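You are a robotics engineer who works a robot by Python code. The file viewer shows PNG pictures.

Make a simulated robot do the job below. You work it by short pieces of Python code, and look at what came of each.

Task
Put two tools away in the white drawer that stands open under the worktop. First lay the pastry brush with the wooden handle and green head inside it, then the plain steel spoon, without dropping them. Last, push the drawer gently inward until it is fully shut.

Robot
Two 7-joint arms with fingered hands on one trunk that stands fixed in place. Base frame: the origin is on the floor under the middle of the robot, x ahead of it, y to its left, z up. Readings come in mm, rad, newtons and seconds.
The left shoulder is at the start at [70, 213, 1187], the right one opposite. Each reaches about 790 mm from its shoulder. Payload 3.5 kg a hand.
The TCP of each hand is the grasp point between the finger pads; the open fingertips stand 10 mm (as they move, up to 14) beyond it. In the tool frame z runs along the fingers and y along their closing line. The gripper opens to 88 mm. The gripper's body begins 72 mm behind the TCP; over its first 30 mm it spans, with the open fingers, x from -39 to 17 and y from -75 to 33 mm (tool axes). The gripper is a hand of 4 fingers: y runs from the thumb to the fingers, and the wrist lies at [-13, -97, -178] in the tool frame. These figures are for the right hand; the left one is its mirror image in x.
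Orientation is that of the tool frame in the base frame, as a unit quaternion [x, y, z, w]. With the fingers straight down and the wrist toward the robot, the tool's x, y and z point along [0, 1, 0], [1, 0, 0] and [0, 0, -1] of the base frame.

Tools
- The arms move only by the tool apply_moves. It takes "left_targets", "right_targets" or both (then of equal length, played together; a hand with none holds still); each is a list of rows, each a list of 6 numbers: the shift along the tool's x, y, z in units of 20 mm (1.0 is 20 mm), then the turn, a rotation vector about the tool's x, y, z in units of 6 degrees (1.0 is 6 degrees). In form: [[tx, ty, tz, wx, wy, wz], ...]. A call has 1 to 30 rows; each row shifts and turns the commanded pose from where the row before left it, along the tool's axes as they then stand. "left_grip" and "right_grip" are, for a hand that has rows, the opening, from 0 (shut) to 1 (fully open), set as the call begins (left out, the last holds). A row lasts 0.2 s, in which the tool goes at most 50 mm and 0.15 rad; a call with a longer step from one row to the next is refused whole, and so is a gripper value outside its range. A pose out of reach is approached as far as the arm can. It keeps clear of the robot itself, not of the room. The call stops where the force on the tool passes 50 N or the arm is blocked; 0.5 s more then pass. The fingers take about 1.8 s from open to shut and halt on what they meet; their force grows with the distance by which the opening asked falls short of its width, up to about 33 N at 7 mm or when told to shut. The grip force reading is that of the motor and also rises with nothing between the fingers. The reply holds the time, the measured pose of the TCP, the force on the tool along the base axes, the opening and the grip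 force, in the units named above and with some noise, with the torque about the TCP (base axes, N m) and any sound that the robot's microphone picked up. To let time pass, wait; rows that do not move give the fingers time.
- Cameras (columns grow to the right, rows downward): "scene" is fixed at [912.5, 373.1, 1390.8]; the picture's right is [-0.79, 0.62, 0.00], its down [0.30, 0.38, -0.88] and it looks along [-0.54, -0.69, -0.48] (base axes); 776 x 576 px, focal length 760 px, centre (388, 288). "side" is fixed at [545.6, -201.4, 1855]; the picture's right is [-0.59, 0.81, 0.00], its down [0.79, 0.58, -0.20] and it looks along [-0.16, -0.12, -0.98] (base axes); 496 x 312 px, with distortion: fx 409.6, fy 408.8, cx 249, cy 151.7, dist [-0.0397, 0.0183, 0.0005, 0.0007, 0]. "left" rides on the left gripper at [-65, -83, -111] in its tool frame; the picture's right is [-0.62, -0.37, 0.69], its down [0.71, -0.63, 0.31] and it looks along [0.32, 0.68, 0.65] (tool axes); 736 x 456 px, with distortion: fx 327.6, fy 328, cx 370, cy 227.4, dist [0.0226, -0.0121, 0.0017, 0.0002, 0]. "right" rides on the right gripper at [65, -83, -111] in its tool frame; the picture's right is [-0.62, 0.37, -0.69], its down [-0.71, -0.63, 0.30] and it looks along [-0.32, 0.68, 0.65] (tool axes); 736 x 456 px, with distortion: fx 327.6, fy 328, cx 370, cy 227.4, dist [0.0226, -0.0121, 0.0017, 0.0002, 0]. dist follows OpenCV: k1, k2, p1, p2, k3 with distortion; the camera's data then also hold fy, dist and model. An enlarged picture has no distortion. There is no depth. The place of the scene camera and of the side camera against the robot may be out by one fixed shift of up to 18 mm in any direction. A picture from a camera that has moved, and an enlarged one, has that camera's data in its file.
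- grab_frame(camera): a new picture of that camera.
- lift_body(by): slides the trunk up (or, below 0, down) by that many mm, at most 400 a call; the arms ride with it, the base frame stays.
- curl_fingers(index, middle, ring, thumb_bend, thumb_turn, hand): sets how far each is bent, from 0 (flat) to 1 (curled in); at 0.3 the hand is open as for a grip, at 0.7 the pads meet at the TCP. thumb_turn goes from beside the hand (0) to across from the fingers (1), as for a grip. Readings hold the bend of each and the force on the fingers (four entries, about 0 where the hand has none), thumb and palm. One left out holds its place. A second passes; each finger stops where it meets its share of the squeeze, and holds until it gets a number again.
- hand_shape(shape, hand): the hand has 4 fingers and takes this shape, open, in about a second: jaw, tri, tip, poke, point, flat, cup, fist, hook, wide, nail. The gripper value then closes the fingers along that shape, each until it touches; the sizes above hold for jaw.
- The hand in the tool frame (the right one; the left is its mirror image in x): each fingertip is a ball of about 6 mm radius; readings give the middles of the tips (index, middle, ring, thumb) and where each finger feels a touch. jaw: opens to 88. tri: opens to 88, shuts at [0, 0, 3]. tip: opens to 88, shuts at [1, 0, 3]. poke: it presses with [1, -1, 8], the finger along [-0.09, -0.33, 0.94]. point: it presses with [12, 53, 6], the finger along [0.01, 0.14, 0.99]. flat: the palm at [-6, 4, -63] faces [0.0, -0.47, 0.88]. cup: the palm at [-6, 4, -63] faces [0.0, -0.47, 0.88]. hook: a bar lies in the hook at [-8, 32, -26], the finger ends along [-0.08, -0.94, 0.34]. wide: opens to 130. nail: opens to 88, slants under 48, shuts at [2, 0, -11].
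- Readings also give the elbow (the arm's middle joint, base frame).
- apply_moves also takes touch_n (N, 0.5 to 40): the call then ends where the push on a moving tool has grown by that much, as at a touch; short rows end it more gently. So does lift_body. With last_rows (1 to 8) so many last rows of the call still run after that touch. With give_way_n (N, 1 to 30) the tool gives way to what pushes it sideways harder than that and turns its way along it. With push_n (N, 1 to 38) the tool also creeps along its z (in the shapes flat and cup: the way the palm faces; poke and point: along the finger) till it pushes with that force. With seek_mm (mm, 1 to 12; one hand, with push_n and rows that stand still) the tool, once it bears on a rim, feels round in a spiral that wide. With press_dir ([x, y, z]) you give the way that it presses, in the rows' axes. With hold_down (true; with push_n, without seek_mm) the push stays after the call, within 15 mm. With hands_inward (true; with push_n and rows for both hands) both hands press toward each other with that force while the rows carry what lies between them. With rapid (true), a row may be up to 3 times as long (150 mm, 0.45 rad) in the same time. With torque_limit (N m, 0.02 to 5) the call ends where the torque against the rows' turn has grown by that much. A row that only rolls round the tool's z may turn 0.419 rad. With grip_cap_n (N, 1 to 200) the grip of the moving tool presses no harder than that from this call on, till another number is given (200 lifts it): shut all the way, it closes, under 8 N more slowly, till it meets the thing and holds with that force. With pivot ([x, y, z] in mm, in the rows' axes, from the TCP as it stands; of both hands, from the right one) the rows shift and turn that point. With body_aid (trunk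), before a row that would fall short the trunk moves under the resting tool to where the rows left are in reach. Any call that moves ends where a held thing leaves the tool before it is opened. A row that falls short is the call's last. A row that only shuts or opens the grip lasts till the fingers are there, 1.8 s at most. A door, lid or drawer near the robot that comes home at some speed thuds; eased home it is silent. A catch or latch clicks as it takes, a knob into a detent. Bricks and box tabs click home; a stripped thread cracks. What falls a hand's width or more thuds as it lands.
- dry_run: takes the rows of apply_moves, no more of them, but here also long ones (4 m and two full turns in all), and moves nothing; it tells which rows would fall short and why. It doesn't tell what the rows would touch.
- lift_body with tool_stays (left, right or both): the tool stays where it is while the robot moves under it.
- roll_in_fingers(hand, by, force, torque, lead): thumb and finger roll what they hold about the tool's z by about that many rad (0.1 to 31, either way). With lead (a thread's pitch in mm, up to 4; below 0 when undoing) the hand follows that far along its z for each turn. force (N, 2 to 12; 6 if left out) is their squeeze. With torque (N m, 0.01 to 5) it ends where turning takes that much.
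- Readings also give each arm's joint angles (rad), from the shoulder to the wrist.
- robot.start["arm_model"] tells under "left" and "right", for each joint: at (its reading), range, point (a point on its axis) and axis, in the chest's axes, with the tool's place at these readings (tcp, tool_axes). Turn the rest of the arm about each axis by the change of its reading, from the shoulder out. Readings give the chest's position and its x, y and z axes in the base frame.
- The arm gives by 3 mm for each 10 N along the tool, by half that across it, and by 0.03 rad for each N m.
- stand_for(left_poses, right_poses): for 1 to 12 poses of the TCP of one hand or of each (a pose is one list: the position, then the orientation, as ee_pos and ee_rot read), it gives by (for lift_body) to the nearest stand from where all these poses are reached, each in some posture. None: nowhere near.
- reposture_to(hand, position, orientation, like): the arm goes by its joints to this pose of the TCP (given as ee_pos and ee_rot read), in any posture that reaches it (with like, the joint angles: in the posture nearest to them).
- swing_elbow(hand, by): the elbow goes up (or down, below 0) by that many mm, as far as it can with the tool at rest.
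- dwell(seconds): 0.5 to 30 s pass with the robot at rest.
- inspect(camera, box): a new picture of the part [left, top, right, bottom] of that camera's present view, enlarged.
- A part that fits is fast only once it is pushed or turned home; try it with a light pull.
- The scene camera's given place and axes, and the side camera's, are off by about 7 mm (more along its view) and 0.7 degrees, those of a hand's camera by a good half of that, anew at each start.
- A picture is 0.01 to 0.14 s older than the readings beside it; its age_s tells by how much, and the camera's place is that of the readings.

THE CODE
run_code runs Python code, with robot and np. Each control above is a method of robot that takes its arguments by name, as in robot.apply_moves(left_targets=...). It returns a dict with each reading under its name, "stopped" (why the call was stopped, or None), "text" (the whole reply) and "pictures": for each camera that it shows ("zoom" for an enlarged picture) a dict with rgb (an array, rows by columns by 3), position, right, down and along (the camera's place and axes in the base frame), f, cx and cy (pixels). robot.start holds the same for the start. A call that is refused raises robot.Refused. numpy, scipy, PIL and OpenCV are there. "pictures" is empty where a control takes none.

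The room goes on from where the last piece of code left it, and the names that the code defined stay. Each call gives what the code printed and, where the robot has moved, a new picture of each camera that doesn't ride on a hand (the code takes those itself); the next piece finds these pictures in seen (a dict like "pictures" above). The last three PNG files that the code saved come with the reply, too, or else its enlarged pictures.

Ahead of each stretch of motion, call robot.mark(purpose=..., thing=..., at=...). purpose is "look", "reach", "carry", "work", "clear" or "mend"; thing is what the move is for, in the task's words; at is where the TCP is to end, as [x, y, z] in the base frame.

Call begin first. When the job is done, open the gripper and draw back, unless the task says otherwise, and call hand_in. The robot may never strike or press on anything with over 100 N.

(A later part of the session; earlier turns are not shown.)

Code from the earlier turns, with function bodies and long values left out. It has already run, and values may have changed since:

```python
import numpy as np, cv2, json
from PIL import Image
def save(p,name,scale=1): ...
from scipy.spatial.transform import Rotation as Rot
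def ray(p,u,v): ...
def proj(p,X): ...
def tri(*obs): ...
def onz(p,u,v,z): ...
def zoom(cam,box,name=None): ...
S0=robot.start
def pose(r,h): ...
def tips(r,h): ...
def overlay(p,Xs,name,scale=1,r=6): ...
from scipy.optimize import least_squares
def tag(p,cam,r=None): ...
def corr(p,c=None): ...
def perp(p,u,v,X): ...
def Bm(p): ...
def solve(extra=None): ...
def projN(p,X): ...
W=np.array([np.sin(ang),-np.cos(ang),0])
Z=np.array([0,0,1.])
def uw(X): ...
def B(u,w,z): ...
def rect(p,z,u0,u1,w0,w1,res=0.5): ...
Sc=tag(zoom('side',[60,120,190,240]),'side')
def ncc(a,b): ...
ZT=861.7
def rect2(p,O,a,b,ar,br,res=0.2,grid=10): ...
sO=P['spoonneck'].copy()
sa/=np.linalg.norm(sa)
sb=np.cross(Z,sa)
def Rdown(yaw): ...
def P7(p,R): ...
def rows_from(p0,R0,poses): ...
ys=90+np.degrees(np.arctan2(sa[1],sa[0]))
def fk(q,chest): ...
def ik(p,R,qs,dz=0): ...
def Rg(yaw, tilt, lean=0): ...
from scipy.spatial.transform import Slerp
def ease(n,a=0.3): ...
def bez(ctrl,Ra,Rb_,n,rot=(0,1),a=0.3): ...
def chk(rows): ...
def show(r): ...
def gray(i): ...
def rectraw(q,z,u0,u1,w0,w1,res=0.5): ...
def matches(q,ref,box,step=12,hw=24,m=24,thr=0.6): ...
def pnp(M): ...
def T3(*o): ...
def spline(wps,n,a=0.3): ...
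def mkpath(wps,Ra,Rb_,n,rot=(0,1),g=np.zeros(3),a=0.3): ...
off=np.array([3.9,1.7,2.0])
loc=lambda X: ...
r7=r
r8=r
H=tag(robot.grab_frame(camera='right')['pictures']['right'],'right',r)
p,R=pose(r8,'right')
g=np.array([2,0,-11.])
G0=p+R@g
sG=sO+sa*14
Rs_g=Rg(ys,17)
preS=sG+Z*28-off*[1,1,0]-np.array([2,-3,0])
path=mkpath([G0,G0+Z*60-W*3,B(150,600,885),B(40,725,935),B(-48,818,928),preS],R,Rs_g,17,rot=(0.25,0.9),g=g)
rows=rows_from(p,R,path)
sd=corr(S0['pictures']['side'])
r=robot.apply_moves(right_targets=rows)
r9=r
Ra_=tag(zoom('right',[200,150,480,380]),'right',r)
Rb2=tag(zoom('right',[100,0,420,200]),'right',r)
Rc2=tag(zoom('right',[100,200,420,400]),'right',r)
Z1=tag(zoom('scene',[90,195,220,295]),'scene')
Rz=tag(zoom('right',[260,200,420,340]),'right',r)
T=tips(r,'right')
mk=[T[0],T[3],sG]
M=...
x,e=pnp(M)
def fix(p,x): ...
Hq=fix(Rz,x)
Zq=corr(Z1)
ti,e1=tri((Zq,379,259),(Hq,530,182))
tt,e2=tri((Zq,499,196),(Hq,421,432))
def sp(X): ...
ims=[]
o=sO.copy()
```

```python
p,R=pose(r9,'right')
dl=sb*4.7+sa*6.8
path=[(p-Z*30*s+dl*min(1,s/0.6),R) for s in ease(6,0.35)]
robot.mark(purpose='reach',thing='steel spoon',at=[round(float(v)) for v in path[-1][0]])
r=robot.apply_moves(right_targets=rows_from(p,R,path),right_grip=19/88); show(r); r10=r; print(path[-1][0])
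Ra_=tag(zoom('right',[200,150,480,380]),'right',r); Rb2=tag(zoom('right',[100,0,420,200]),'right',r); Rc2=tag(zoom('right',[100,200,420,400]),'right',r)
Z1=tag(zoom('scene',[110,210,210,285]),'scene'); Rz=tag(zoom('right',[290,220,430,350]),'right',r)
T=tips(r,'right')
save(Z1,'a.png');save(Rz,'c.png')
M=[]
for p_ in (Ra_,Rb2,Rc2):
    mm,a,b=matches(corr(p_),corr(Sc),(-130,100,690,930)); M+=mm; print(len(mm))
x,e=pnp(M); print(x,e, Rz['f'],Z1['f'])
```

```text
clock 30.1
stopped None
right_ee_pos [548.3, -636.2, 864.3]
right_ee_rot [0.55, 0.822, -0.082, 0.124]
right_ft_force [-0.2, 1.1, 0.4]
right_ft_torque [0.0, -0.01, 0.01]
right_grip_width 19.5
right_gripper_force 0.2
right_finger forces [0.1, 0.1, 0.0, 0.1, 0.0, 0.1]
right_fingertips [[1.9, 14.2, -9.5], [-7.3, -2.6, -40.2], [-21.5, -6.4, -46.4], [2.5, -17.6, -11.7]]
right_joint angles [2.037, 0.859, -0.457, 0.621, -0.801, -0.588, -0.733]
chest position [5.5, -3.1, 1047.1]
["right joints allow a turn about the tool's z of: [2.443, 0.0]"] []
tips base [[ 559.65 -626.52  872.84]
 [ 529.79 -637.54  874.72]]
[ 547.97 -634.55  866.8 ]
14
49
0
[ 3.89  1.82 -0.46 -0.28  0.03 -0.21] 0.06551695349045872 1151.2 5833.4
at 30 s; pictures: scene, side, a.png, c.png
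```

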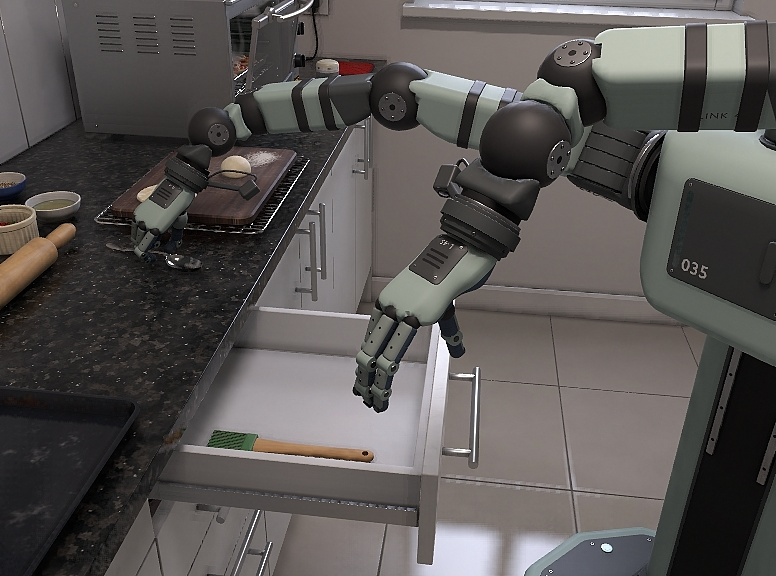

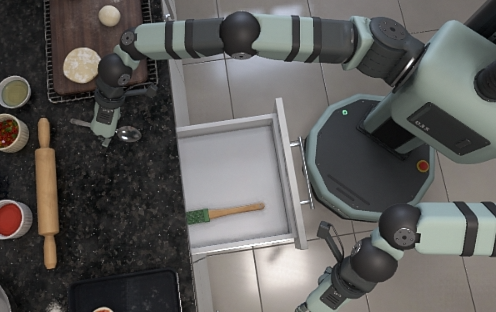

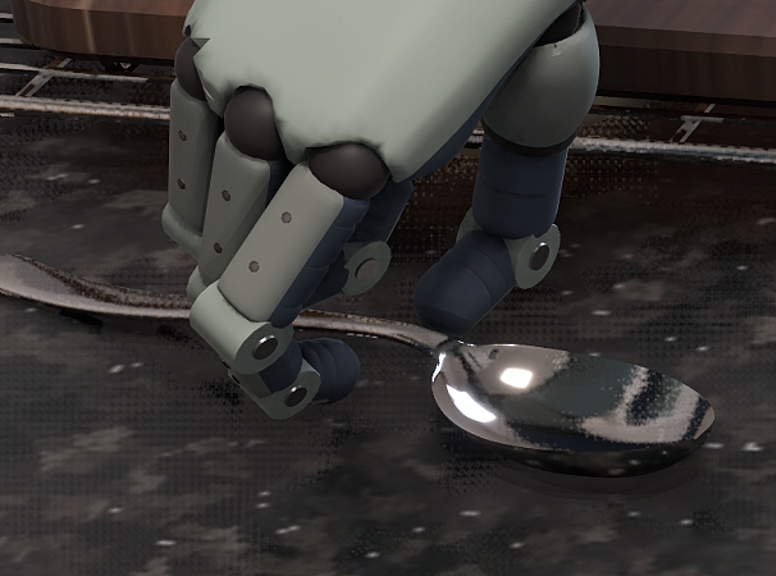

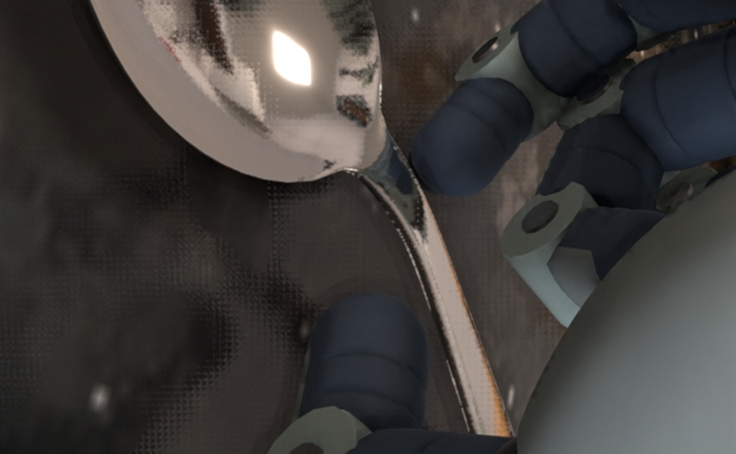

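```python
Hq=fix(Rz,x); Zq=corr(Z1)
ti,e1=tri((Zq,331,370),(Hq,457,153)); tt,e2=tri((Zq,444,301),(Hq,370,348)); print(e1,e2)
print('tips in spoon frame',sp(ti),sp(tt),' by readings',sp(T[0]),sp(T[3]))
mk=[ti,tt]+[sO*[1,1,0]+sa*s_+Z*(ZT+z_) for s_,z_ in((12,16.3),(20,15.3),(30,13.7))]
overlay(Zq,mk,'a.png',r=6);overlay(Hq,mk,'b.png',r=6)
```

```text
[0.2, 0.2] [0.4, 0.4]
tips in spoon frame [14.64 15.52 14.36] [ 14.92 -15.42  15.42]  by readings [16.72 11.36 11.14] [ 15.3  -20.44  13.02]
at 30 s; pictures: a.png, b.png
```

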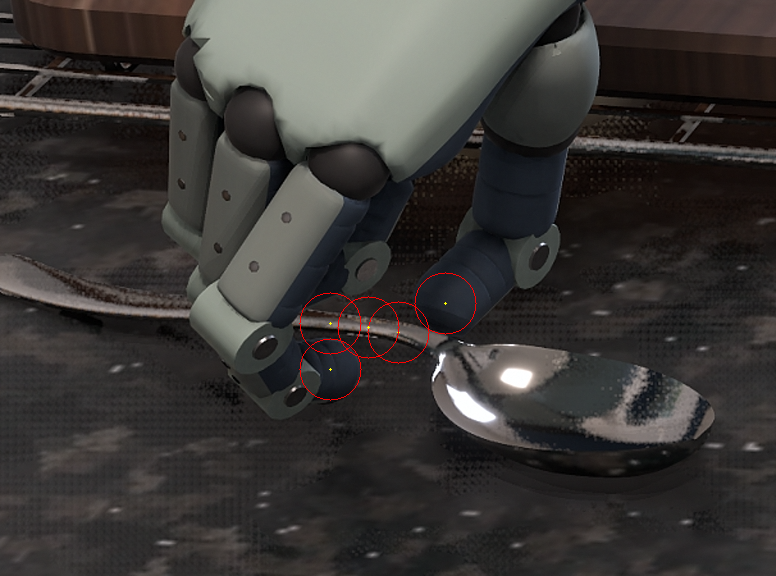

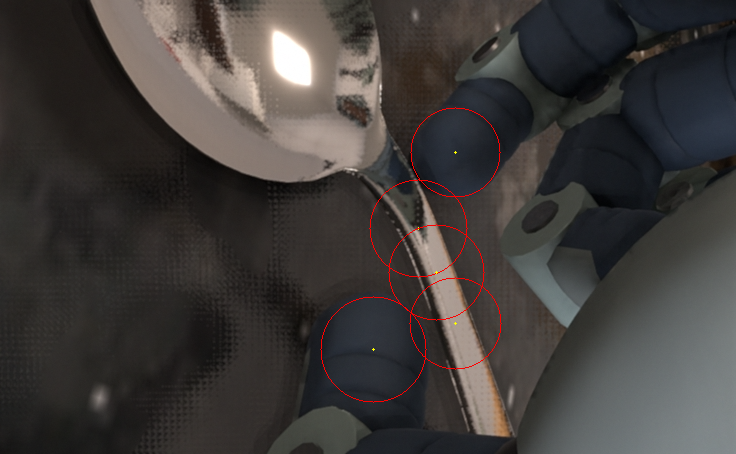

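```python
p,R=pose(r10,'right')
r=robot.apply_moves(right_targets=rows_from(p,R,[(p+Z*0.6,R)])+[[0]*6]*3,right_grip=0,grip_cap_n=7.5); show(r); r11=r
Z1=tag(zoom('scene',[110,210,210,285]),'scene'); Rz=tag(zoom('right',[290,220,430,350]),'right',r)
save(Z1,'a.png');save(Rz,'c.png')
```

```text
clock 32.4
stopped None
right_ee_pos [548.4, -635.9, 864.6]
right_ee_rot [0.55, 0.822, -0.082, 0.124]
right_ft_force [0.4, -0.5, 0.7]
right_ft_torque [0.02, 0.02, 0.0]
right_grip_width 0.2
right_gripper_force 7.3
right_finger forces [0.0, 0.0, 0.1, 0.0, 0.0, 0.0]
right_fingertips [[4.6, 1.0, -12.3], [-7.1, -3.3, -48.3], [-21.0, -5.3, -53.7], [1.4, -7.0, -12.2]]
right_joint angles [2.039, 0.859, -0.457, 0.623, -0.801, -0.588, -0.733]
chest position [5.4, -3.0, 1047.1]
["right joints allow a turn about the tool's z of: [2.443, 0.0]"] []
tips base [[ 546.25 -628.12  875.01]
 [ 540.03 -634.03  875.84]]
at 32 s; pictures: scene, side, a.png, c.png
```

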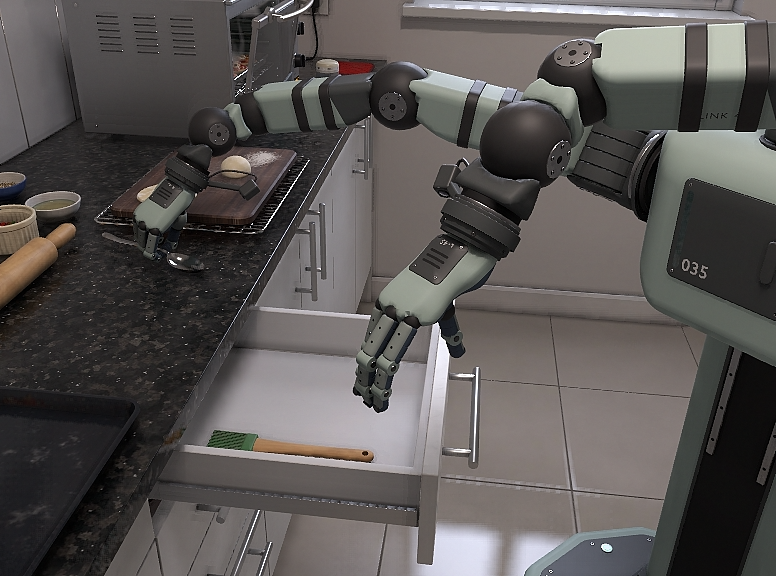

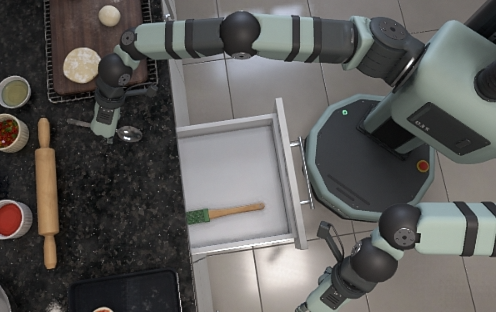

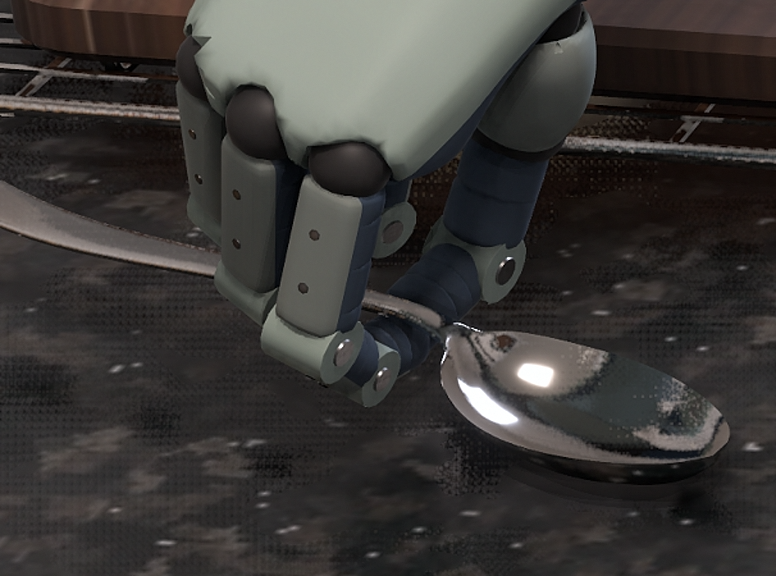

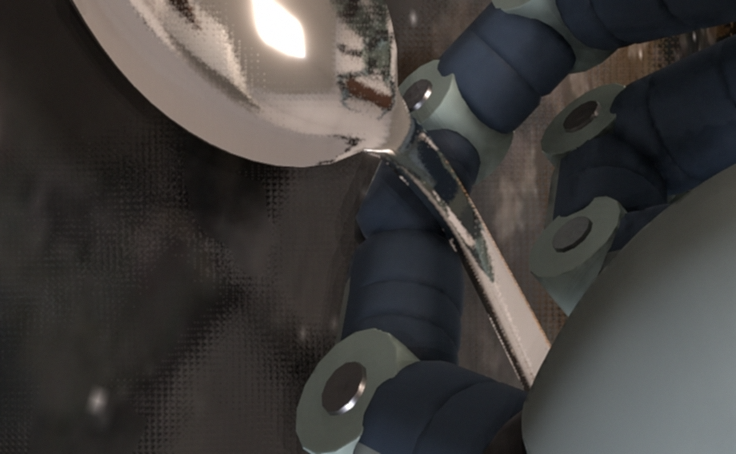

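```python
p,R=pose(r11,'right')
Rs_g=Rg(ys,14)
top=p+Z*33-sa*2
robot.mark(purpose='mend',thing='steel spoon',at=[round(float(v)) for v in top])
path=[(p,R)]*4+bez([p,top],R,Rs_g,4)
r=robot.apply_moves(right_targets=rows_from(p,R,path),right_grip=24/88); show(r)
r=robot.hand_shape(shape='tri',hand='right'); show(r); r12=r
Z1=tag(zoom('scene',[90,195,220,295]),'scene'); Rz=tag(zoom('right',[260,200,420,340]),'right',r);Ra_=tag(zoom('right',[200,150,480,380]),'right',r)
save(Z1,'a.png');save(Ra_,'b.png');save(Rz,'c.png')
```

```text
clock 35.0
stopped None
right_ee_pos [547.2, -633.7, 900.5]
right_ee_rot [0.548, 0.828, -0.067, 0.1]
right_ft_force [-0.6, -0.1, 0.4]
right_ft_torque [-0.01, 0.03, 0.02]
right_grip_width 24.1
right_gripper_force 0.1
right_finger forces [0.0, 0.0, 0.0, 0.0, 0.1, 0.1]
right_fingertips [[2.0, 18.7, -9.5], [-8.4, -2.6, -40.3], [-20.6, -6.4, -47.4], [2.1, -18.0, -11.7]]
right_joint angles [2.04, 0.913, -0.271, 0.483, -0.756, -0.84, -0.737]
chest position [5.3, -3.0, 1047.1]
["right joints allow a turn about the tool's z of: [0.0, 0.0]"] []
tips base [[ 562.78 -622.51  909.22]
 [ 528.76 -636.28  911.38]]
clock 35.9
stopped None
right_ee_pos [547.3, -633.5, 900.4]
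right_ee_rot [0.548, 0.828, -0.067, 0.1]
right_ft_force [0.2, -1.2, -0.2]
right_ft_torque [0.03, -0.01, 0.04]
right_grip_width 80.3
right_gripper_force 0.1
right_finger forces [0.0, 0.0, 0.0, 0.0, 0.0, 0.0]
right_fingertips [[7.3, 48.3, 1.9], [-7.6, 45.5, 4.5], [-20.6, -6.4, -47.4], [1.0, -48.9, 0.9]]
right_joint angles [2.04, 0.913, -0.272, 0.483, -0.756, -0.838, -0.737]
chest position [5.4, -3.0, 1047.1]
[] []
tips base [[ 589.17 -608.53  896.75]
 [ 501.99 -651.91  899.35]]
at 36 s; pictures: scene, side, a.png, b.png, c.png
```

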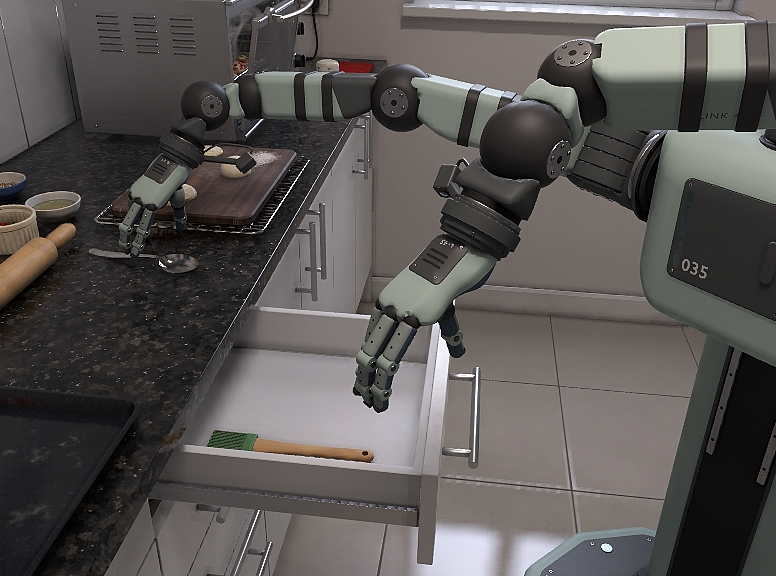

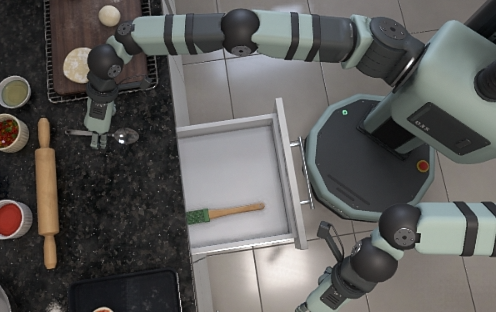

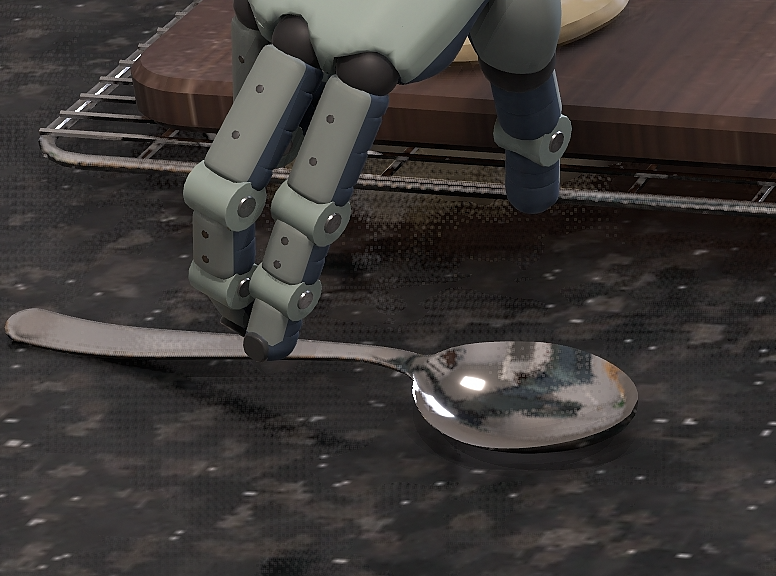

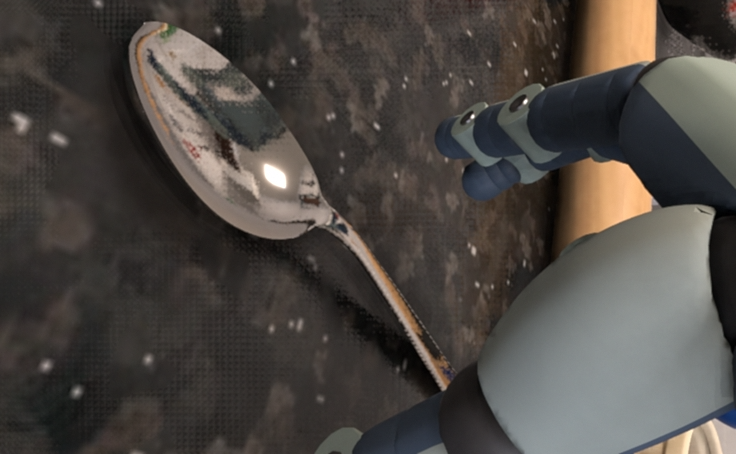

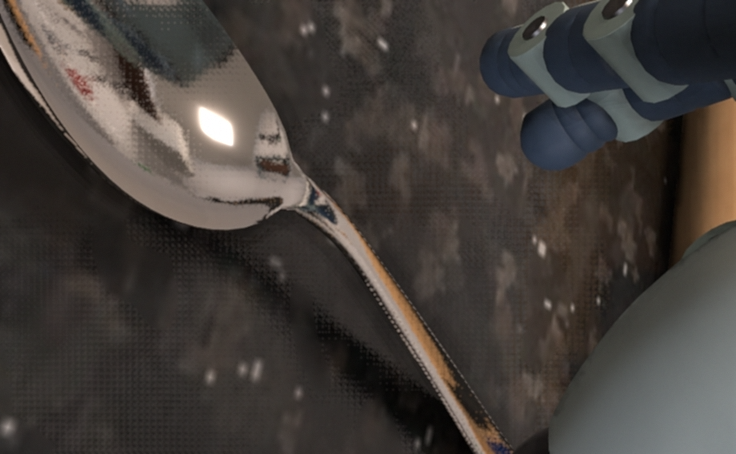

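```python
Rb2=tag(zoom('right',[100,0,420,200]),'right',r12); Rc2=tag(zoom('right',[100,200,420,400]),'right',r12)
Ss2=tag(zoom('side',[60,110,150,165]),'side'); Z2=tag(zoom('scene',[80,215,210,300]),'scene')
M=[]
for p_ in (Ra_,Rb2,Rc2):
    mm,a,b=matches(corr(p_),corr(Sc),(-130,100,690,930)); M+=mm
x,e=pnp(M); print(x,e,len(M))
save(Ss2,'a.png',2); save(Z2,'b.png')
Image.fromarray(np.hstack([rectraw(q,ZT+14,-130,30,740,960,0.35)[0] for q in (corr(Ss2),corr(Z2),fix(Ra_,x))])).save('c.png')
```

```text
[ 4.31  1.89  0.96 -0.19  0.05 -0.24] 0.06775733874582102 124
at 38 s; pictures: a.png, b.png, c.png
```

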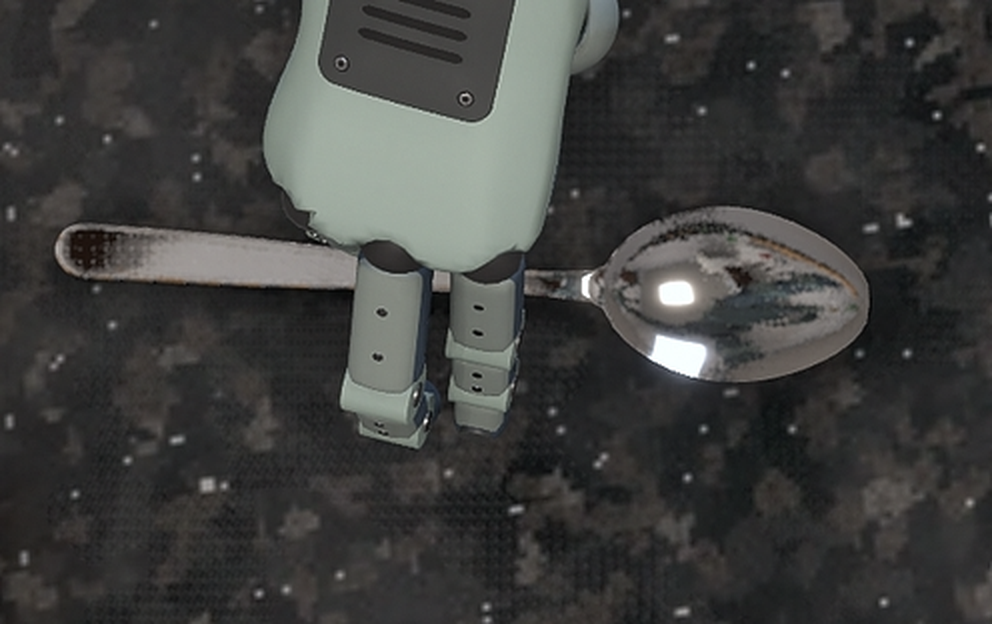

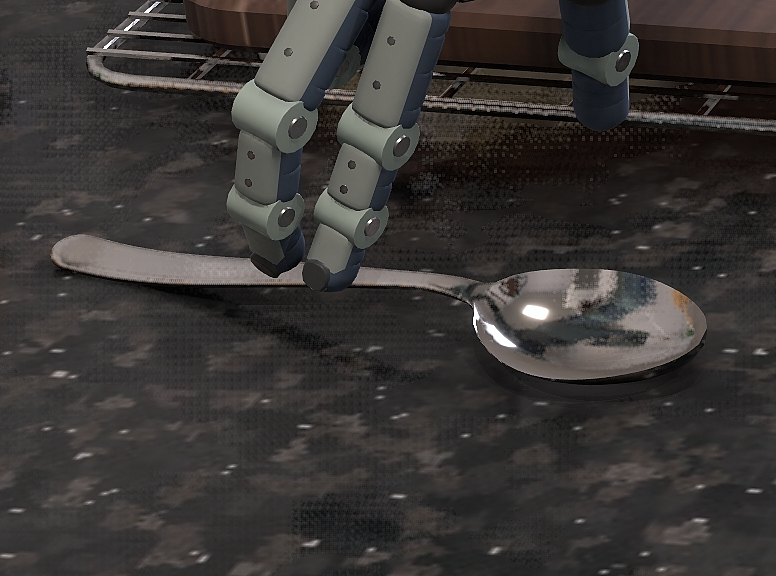

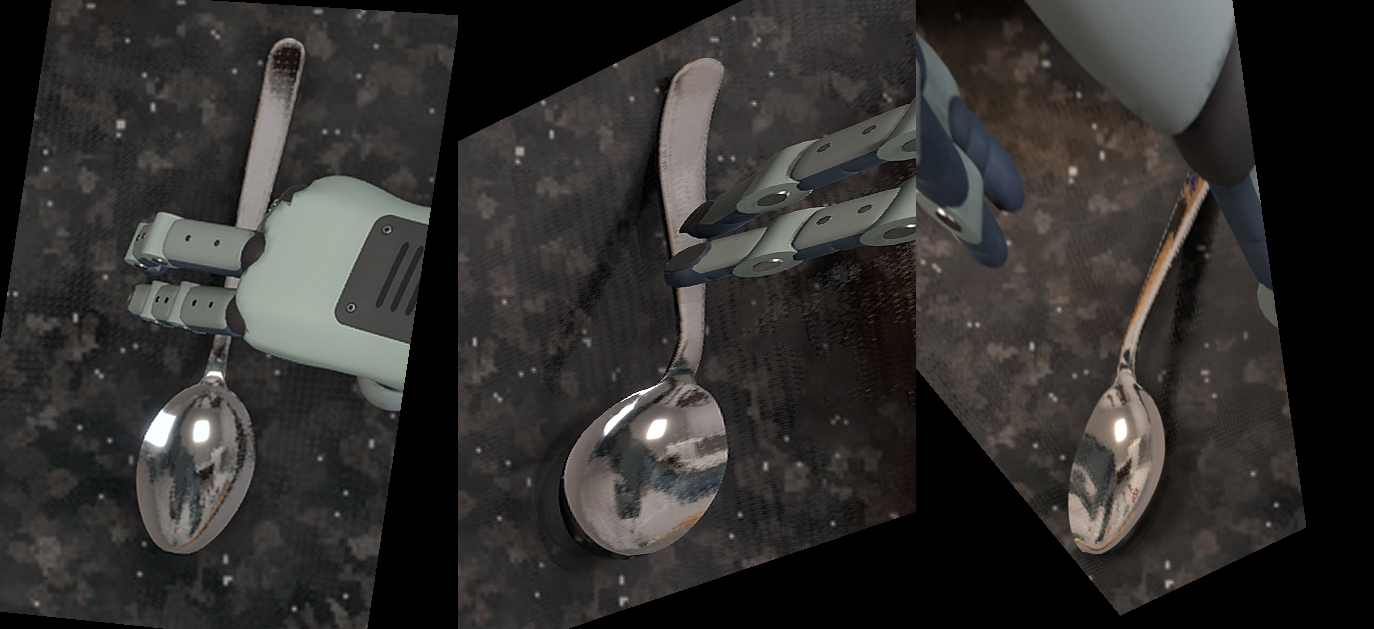

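```python
import time
ims=[]
for i in range(6):
    rr=robot.inspect(camera='scene',box=[80,230,210,290]); ims.append(rr['pictures']['zoom']['rgb'][150:430]); print(rr.get('clock'),rr['text'][:80].replace('\n',' | '))
    time.sleep(0.13)
Image.fromarray(np.vstack([np.hstack(ims[0:2]),np.hstack(ims[2:4]),np.hstack(ims[4:6])])).save('a.png')
```

```text
None 5.97 times; it has an f, cx and cy of its own
None 5.97 times; it has an f, cx and cy of its own
None 5.97 times; it has an f, cx and cy of its own
None 5.97 times; it has an f, cx and cy of its own
None 5.97 times; it has an f, cx and cy of its own
None 5.97 times; it has an f, cx and cy of its own
at 41 s; pictures: a.png
```

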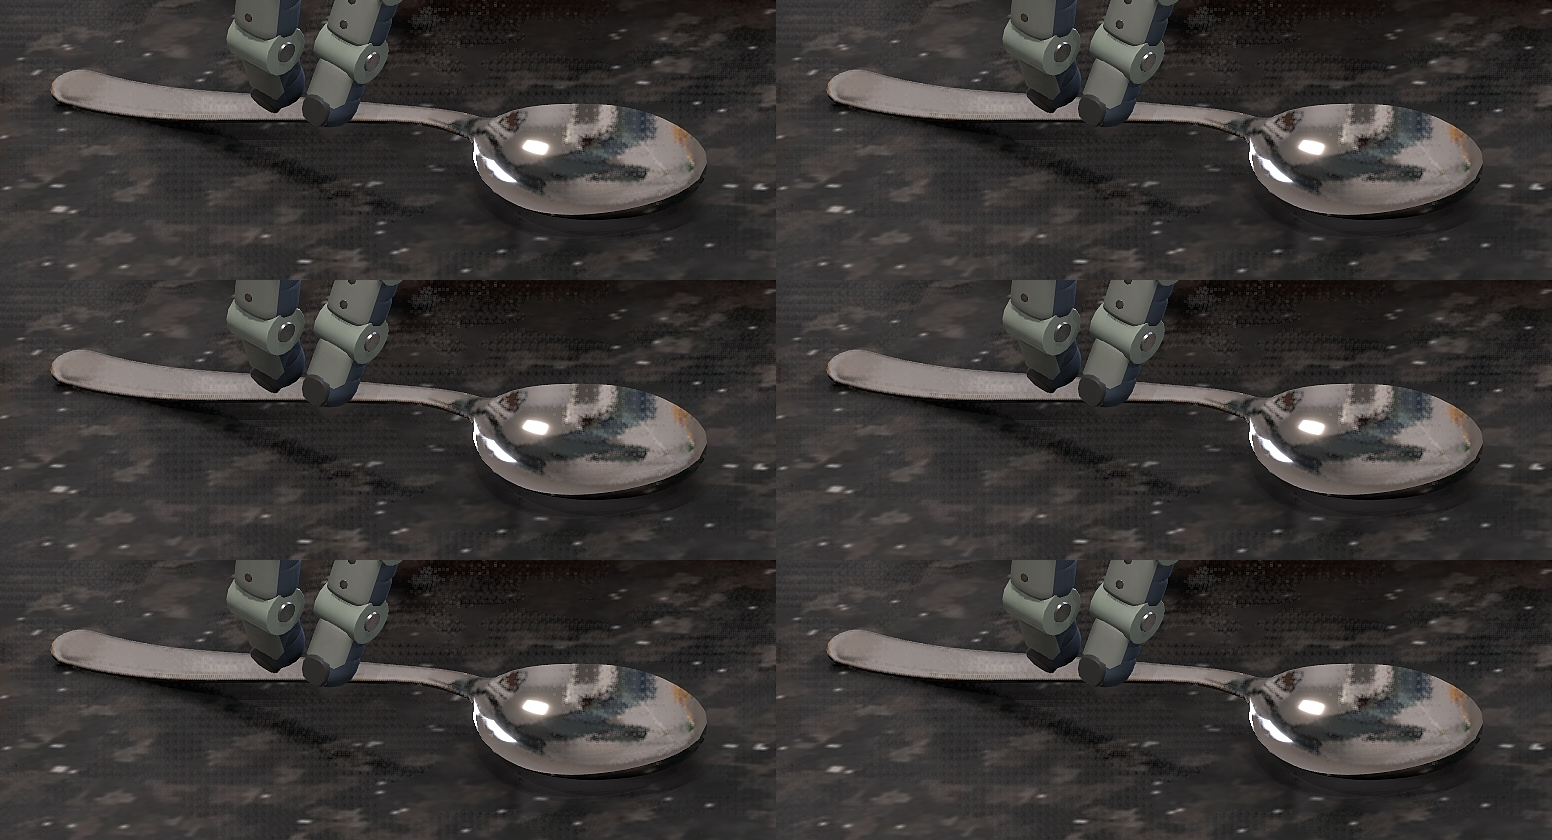

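```python
Z2=tag(zoom('scene',[80,215,210,300]),'scene'); Rz=tag(zoom('right',[260,200,420,340]),'right',r12); Ra_=tag(zoom('right',[200,150,480,380]),'right',r12)
Hq=fix(Rz,x); Zq=corr(Z2); Sq=corr(Ss2)
tipS,e=tri((Zq,707,326),(Sq,869/2,299/2),(fix(Ra_,x),143,22)); print(tipS,e)
endS,e=tri((Zq,53,254),(Sq,55/2,248/2)); print(endS,e)
nk,e=tri((Zq,474,296),(Sq,596/2,287/2),(Hq,303,194)); print(nk,e)
sa2=endS-tipS; sa2[2]=0; sa2/=np.linalg.norm(sa2); sb2=np.cross(Z,sa2); sO2=nk.copy(); print(np.degrees(np.arctan2(sa2[1],sa2[0])), (nk-tipS)@sb2)
def sideview(q,O,a,s0=-15,s1=60,z0=2,z1=28,res=.08):
    o=O.copy();o[2]=ZT
    s=np.arange(s0,s1,res); t=np.arange(z1,z0,-res); X=o+s[None,:,None]*a+t[:,None,None]*Z
    u,v=projN(q,X); im=cv2.remap(q['rgb'],(u-.5).astype(np.float32),(v-.5).astype(np.float32),cv2.INTER_CUBIC); im=(255*(im/255.)**.7).astype(np.uint8)
    for gz in range(z0+2,z1,2): cv2.line(im,(0,int((z1-gz)/res)),(im.shape[1],int((z1-gz)/res)),(0,160,160) if gz!=16 else (255,0,0),1); cv2.putText(im,str(gz),(2,int((z1-gz)/res)),0,.4,(255,255,0))
    for gs in range(-10,s1,10): cv2.line(im,(int((gs-s0)/res),0),(int((gs-s0)/res),400),(0,160,160),1); cv2.putText(im,str(gs),(int((gs-s0)/res),12),0,.4,(255,255,0))
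    return im
Image.fromarray(np.vstack([sideview(q,sO2,sa2) for q in (Hq,Zq)])).save('a.png')
for q in (Hq,Zq,Sq):
    d=sO2+sa2*15-q['position']; print('view dir',d@sa2,d@sb2,d[2],'dz per lateral',d[2]/(d@sb2))
o=sO2.copy(); o[2]=ZT+15
Image.fromarray(rect2(Ss2,o,sa2,sb2,(-75,145),(-25,25))).save('b.png')
```

```text
[ 520.62 -561.14  879.92] [0.9, 0.7, 0.3]
[ 622.25 -724.89  862.75] [0.1, 0.1]
[ 555.88 -614.22  876.9 ] [0.5, 0.6, 0.9]
-58.17533912584401 1.9671311441668884
view dir 106.9478840860771 79.74128940290596 -114.5713577859674 dz per lateral -1.4367883770611833
view dir 659.7196930819075 -811.4349322388173 -498.2444306067914 dz per lateral 0.6140288158806438
view dir 365.8632704930521 -205.03610515202138 -971.576617954885 dz per lateral 4.73856356778979
at 43 s; pictures: a.png, b.png
```

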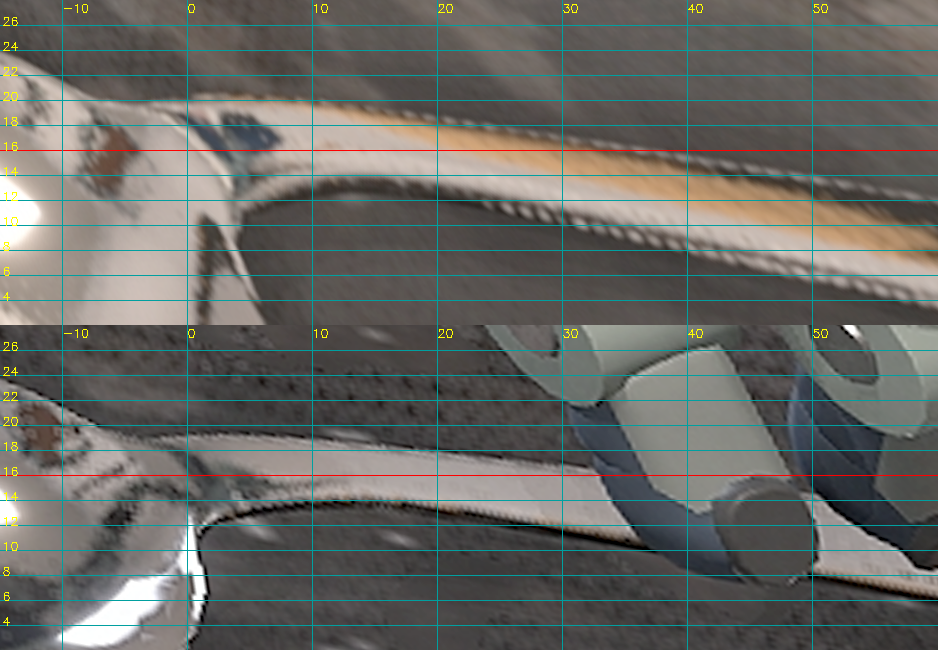

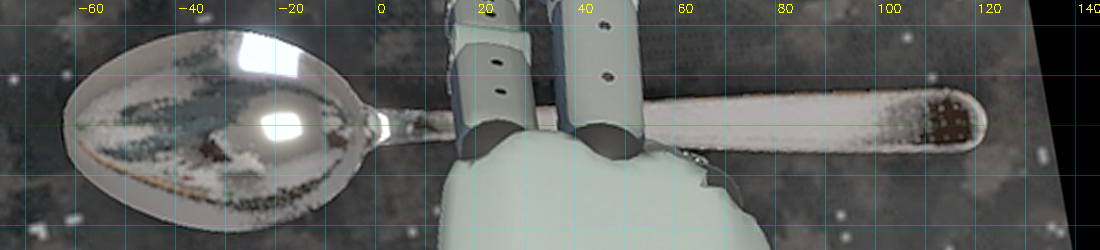

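```python
Rw=tag(zoom('right',[220,130,380,290]),'right',r12); Hw=fix(Rw,x)
def topview(q,O,a,b,z,ar=(-75,15),br=(-40,40),res=0.18):
    o=O.copy();o[2]=z
    s=np.arange(ar[0],ar[1],res); t=np.arange(br[1],br[0],-res); X=o+s[None,:,None]*a+t[:,None,None]*b
    u,v=projN(q,X); im=cv2.remap(q['rgb'],(u-.5).astype(np.float32),(v-.5).astype(np.float32),cv2.INTER_CUBIC); im=(255*(im/255.)**.7).astype(np.uint8)
    return im
# rim model: egg outline taken from the first, level view
def rim(par,n=80):
    s0,y0,z0,roll,pitch,a_,b_=par; t=np.linspace(0,2*np.pi,n); L=np.c_[a_*np.cos(t),b_*np.sin(t),0*t]
    L=Rot.from_euler('xy',[-roll,pitch],degrees=True).apply(L)+[s0,y0,z0]
    o=sO2.copy();o[2]=ZT
    return o+L[:,:1]*sa2+L[:,1:2]*sb2+L[:,2:]*Z
def draw(q,X):
    im=(255*(q['rgb']/255.)**.7).astype(np.uint8).copy(); u,v=projN(q,X)
    for a,b in zip(u,v): cv2.circle(im,(int(round(a-.5)),int(round(b-.5))),1,(255,0,0),-1)
    return im
par=[-31,-0.8,16.3,15,4,31,20]
a=draw(Zq,rim(par))[200:450,420:776]; b=draw(Sq,rim(par))[60:240,260:496]; c=draw(Hw,rim(par))
Image.fromarray(cv2.resize(a,None,fx=2.5,fy=2.5)).save('a.png');Image.fromarray(cv2.resize(b,None,fx=3,fy=3)).save('b.png');Image.fromarray(c).save('c.png')
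```

```text
at 45 s; pictures: a.png, b.png, c.png
```

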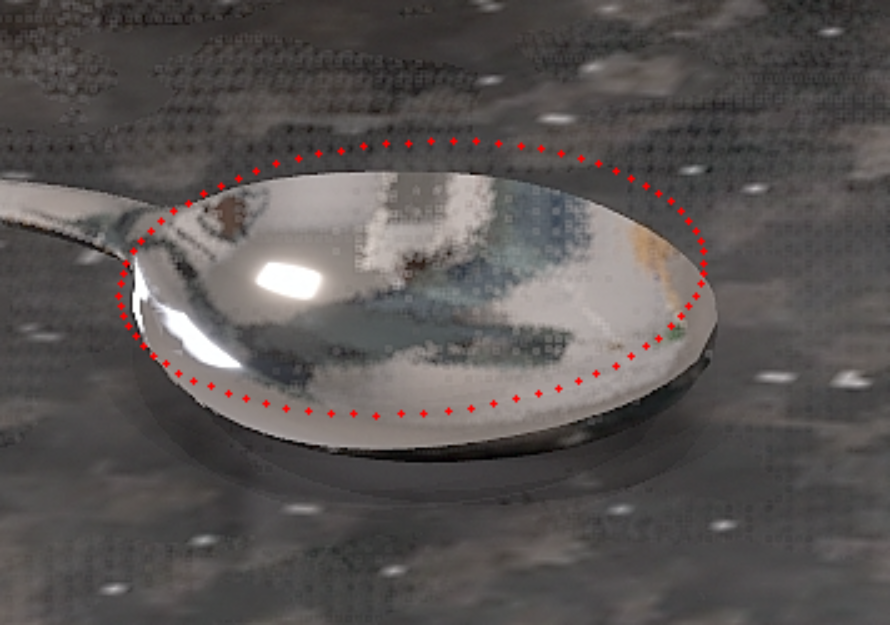

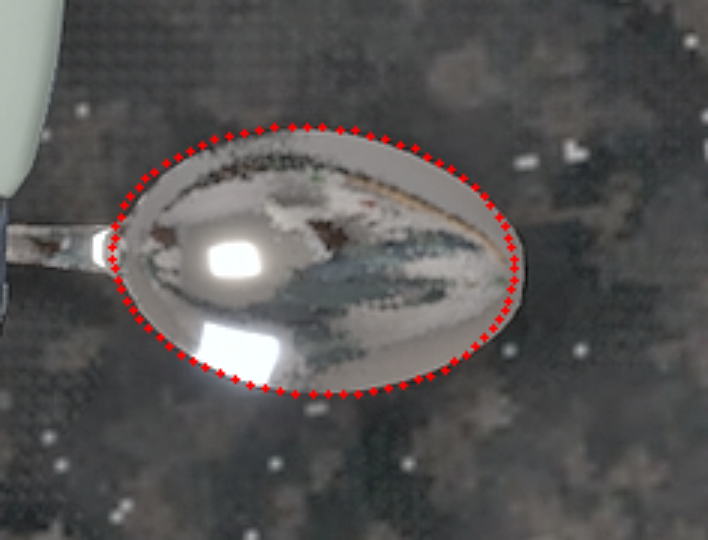

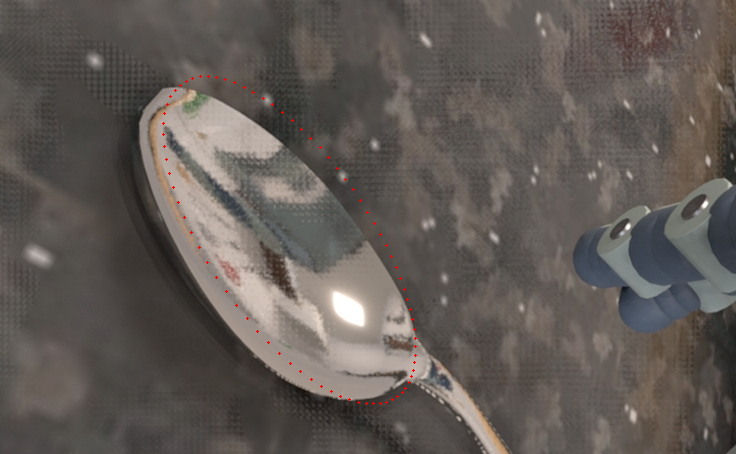

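```python
o1=np.array([(220,190),(300,175),(400,172),(500,177),(600,202),(670,243),(710,290),(716,325),(690,365),(600,415),(500,440),(400,449),(300,441),(220,411),(160,360),(135,310)])/2.5+[420,200]
o2=np.array([(160,178),(230,139),(310,126),(400,144),(470,185),(520,245),(523,285),(480,342),(400,383),(320,394),(230,377),(160,333)])/3+[260,60]
o3=np.array([(170,88),(220,101),(270,135),(320,180),(370,243),(400,293),(400,385),(340,400),(280,377),(220,318),(175,245),(148,175),(140,125)])
def rres(par):
    X=rim(par,1500); out=[]
    for q,oo in ((Zq,o1),(Sq,o2),(Hw,o3)):
        uv=np.c_[projN(q,X)]; sc=np.linalg.norm(X[0]-q['position'])/q['f']
        for k in oo:
            d_=np.linalg.norm(uv-k,axis=1); i=min(d_.argmin(),len(uv)-2); t=uv[i+1]-uv[i]; t/=np.linalg.norm(t); e=k-uv[i]; out.append((t[0]*e[1]-t[1]*e[0])*sc)
    return np.array(out)
s=least_squares(rres,[-31.5,-0.8,13,15,3,31,20],diff_step=1e-3); par=s.x; print(par,np.abs(s.fun).mean())
o=sO2.copy();o[2]=ZT
bowl=o+par[0]*sa2+par[1]*sb2+par[2]*Z; print(bowl,uw(bowl))
print('rim heights finger/thumb side',par[2]-par[6]*np.sin(np.radians(par[3])),par[2]+par[6]*np.sin(np.radians(par[3])))
ys2=90+np.degrees(np.arctan2(sa2[1],sa2[0]))
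for t in (0,3,6):
  for ln in (0,10):
    R_=Rg(ys2,t,-ln); q,e,js=ik(bowl,R_,np.array(r12['right_joint angles']),-140); print(t,ln,R_[:,1],round(e,1),q)
```

```text
[-30.93  -1.56  12.86  15.15  -0.04  30.58  19.59] 0.46929573457794016
[ 538.24 -588.76  874.56] [-38.5  796.78 874.56]
rim heights finger/thumb side 7.739245304097618 17.976525499853324
0 0 [0.85 0.53 0.  ] 0.1 [ 1.8   0.95  0.38  0.34 -0.29 -1.29 -1.17]
0 10 [0.84 0.52 0.17] 0.1 [ 1.78  1.05  0.51  0.42 -0.4  -1.23 -1.16]
3 0 [0.85 0.53 0.  ] 0.0 [ 1.89  0.96  0.17  0.45 -0.53 -1.16 -0.99]
3 10 [0.83 0.53 0.17] 0.0 [ 1.86  1.06  0.33  0.5  -0.58 -1.12 -1.04]
6 0 [0.85 0.53 0.  ] 0.0 [ 1.96  0.95 -0.03  0.52 -0.71 -1.02 -0.87]
6 10 [0.83 0.53 0.17] 0.0 [ 1.93  1.05  0.14  0.55 -0.73 -1.   -0.95]
at 45 s; pictures: none, as the robot has not moved
```

```python
p,R=pose(r12,'right')
bias=-1*sa2+4*sb2+1.7*Z
Rs_g=Rg(ys2,6,4)
gt=np.array([-1,0,7.])
tgt=o+(-30)*sa2+(-6.5)*sb2+Z*(6.3+2+14)-bias-Rs_g@gt
path=bez([p,p+(tgt-p)*[1,1,0],tgt],R,Rs_g,6,rot=(0,0.9))
rows=rows_from(p,R,path); chk(rows); print(tgt)
d_=robot.dry_run(right_targets=rows+rows_from(*path[-1],[(tgt-Z*18,Rs_g)]))['text']; print(d_)
assert 'every row' in d_
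robot.mark(purpose='mend',thing='steel spoon',at=[round(float(v)) for v in tgt-Z*14])
r=robot.apply_moves(right_targets=rows,right_grip=56/88); show(r); r13=r
Ra_=tag(zoom('right',[200,150,480,380]),'right',r); Rb2=tag(zoom('right',[100,0,420,200]),'right',r); Rc2=tag(zoom('right',[100,200,420,400]),'right',r)
Z1=tag(zoom('scene',[120,205,240,295]),'scene')
M=[]
for p_ in (Ra_,Rb2,Rc2):
    mm,a,b=matches(corr(p_),corr(Sc),(-130,100,690,930)); M+=mm
x,e=pnp(M); print(x,e,len(M))
def sp2(X): return np.array([(X-sO2)@sa2,(X-sO2)@sb2,X[2]-ZT])
T=tips(r,'right'); print([sp2(t+bias) for t in T])
overlay(corr(Z1),[t+bias for t in T],'a.png');overlay(fix(Ra_,x),[t+bias for t in T],'b.png')
```

```text
rows 6 max mm 11.2 max rad 0.055
[ 531.17 -593.39  889.14]
every row is in reach
right fingertips at the last pose, as now bent (base frame): [[569.0, -563.0, 863.0], [578.0, -574.0, 863.0], [538.0, -609.0, 919.0], [489.0, -620.0, 872.0]]
clock 48.7
stopped None
right_ee_pos [530.8, -592.6, 889.0]
right_ee_rot [0.488, 0.87, -0.056, 0.03]
right_ft_force [-0.3, -0.2, 0.2]
right_ft_torque [-0.01, -0.02, 0.01]
right_grip_width 51.9
right_gripper_force 0.0
right_finger forces [0.1, 0.0, 0.1, 0.0, 0.1, 0.1]
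right_fingertips [[7.1, 32.8, 3.7], [-7.0, 32.5, 2.8], [-20.6, -6.4, -47.4], [-0.3, -30.0, 2.9]]
right_joint angles [2.047, 0.909, -0.188, 0.529, -0.787, -1.026, -0.77]
chest position [5.3, -2.9, 1047.1]
["right joints allow a turn about the tool's z of: [0.0, 0.0]"] []
tips base [[ 555.08 -570.1   882.33]
 [ 505.35 -608.73  888.2 ]]
[ 3.2   0.69  0.55 -0.08 -0.11 -0.12] 0.09172448367063524 87
[array([-38.91,  26.58,  22.33]), array([-24.99,  26.3 ,  24.75]), array([-17.22,  -9.09,  78.66]), array([-32.3 , -36.04,  28.2 ])]
at 49 s; pictures: scene, side, a.png, b.png
```

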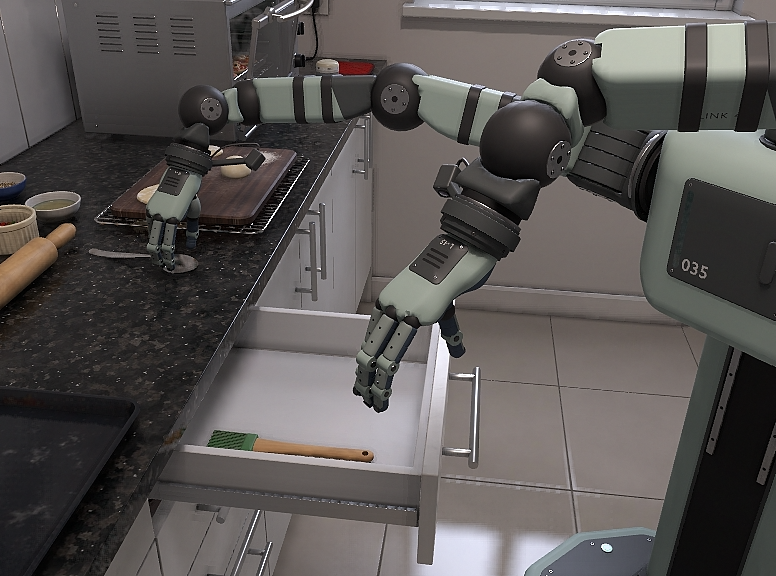

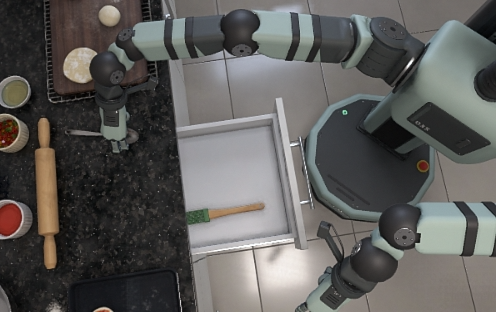

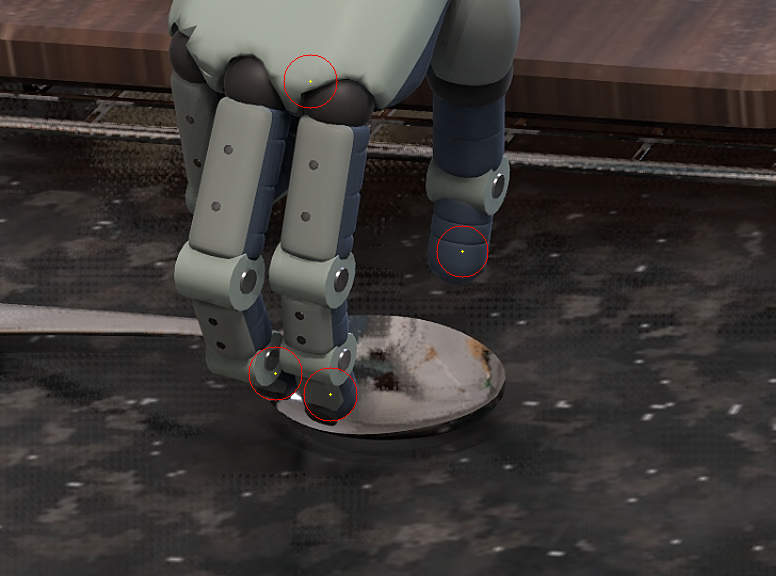

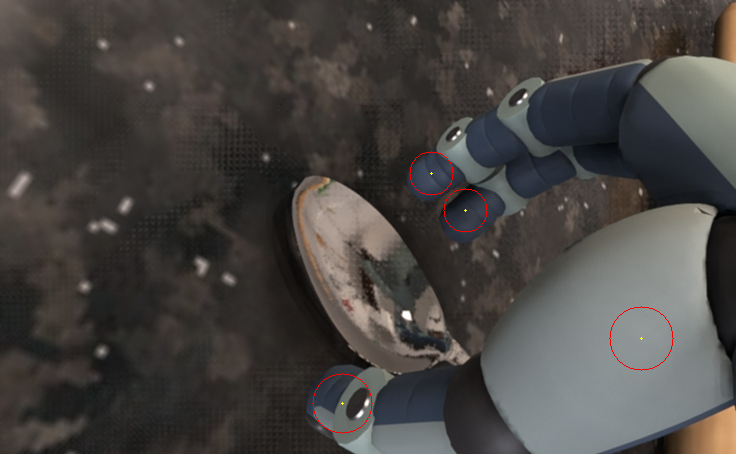

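```python
p,R=pose(r13,'right')
R2_=Rg(ys2,4,4); sl=Slerp([0,1],Rot.from_matrix([R,R2_]))
dzs=np.cumsum([4,4,3,2]+[1.1]*8)
path=[(p-Z*d+(1.0*sb2+1.5*sa2)*min(1,d/8),sl(min(1,d/11)).as_matrix()) for d in dzs]
rows=rows_from(p,R,path)
d_=robot.dry_run(right_targets=rows)['text']; print(d_); assert 'every row' in d_
r=robot.apply_moves(right_targets=rows,touch_n=2.5); show(r); r14=r
Ra_=tag(zoom('right',[230,170,450,380]),'right',r); Z1=tag(zoom('scene',[130,215,230,290]),'scene')
T=tips(r,'right'); print([sp2(t+bias) for t in T])
save(Z1,'a.png');save(Ra_,'b.png')
```

```text
every row is in reach
right fingertips at the last pose, as now bent (base frame): [[558.0, -571.0, 860.0], [564.0, -584.0, 861.0], [540.0, -611.0, 915.0], [508.0, -610.0, 865.0]]
clock 51.0
stopped stopped in row 9 (right hand): the force on the tool changed by as much as was asked; the commanded pose now lies on the row's line, as far along as the tool got
right_ee_pos [533.4, -595.5, 871.2]
right_ee_rot [0.486, 0.872, -0.045, 0.014]
right_ft_force [0.7, 0.6, -0.4]
right_ft_torque [0.04, -0.04, 0.0]
right_grip_width 56.1
right_gripper_force 0.1
right_finger forces [0.3, 0.0, 0.0, 0.0, 0.0, 0.1]
right_fingertips [[6.6, 33.8, 2.8], [-7.7, 32.6, 3.2], [-21.3, -6.3, -45.7], [-0.2, -34.0, 2.8]]
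right_joint angles [1.937, 0.939, 0.024, 0.459, -0.632, -1.129, -0.895]
chest position [5.4, -2.8, 1047.0]
["right joints allow a turn about the tool's z of: [0.0, 0.0]", "stopped in row 9 (right hand): the force on the tool changed by as much as was asked; the commanded pose now lies on the row's line, as far along as the tool got"] ['right_touch: [[11.4, 36.3, 9.2], -, -, -]']
tips base [[ 558.6  -572.49  865.77]
 [ 504.56 -613.71  870.63]]
[array([-35.02,  28.31,   5.77]), array([-20.73,  27.1 ,   6.42]), array([-10.64,  -8.53,  58.56]), array([-28.49, -39.34,  10.63])]
at 51 s; pictures: scene, side, a.png, b.png
```

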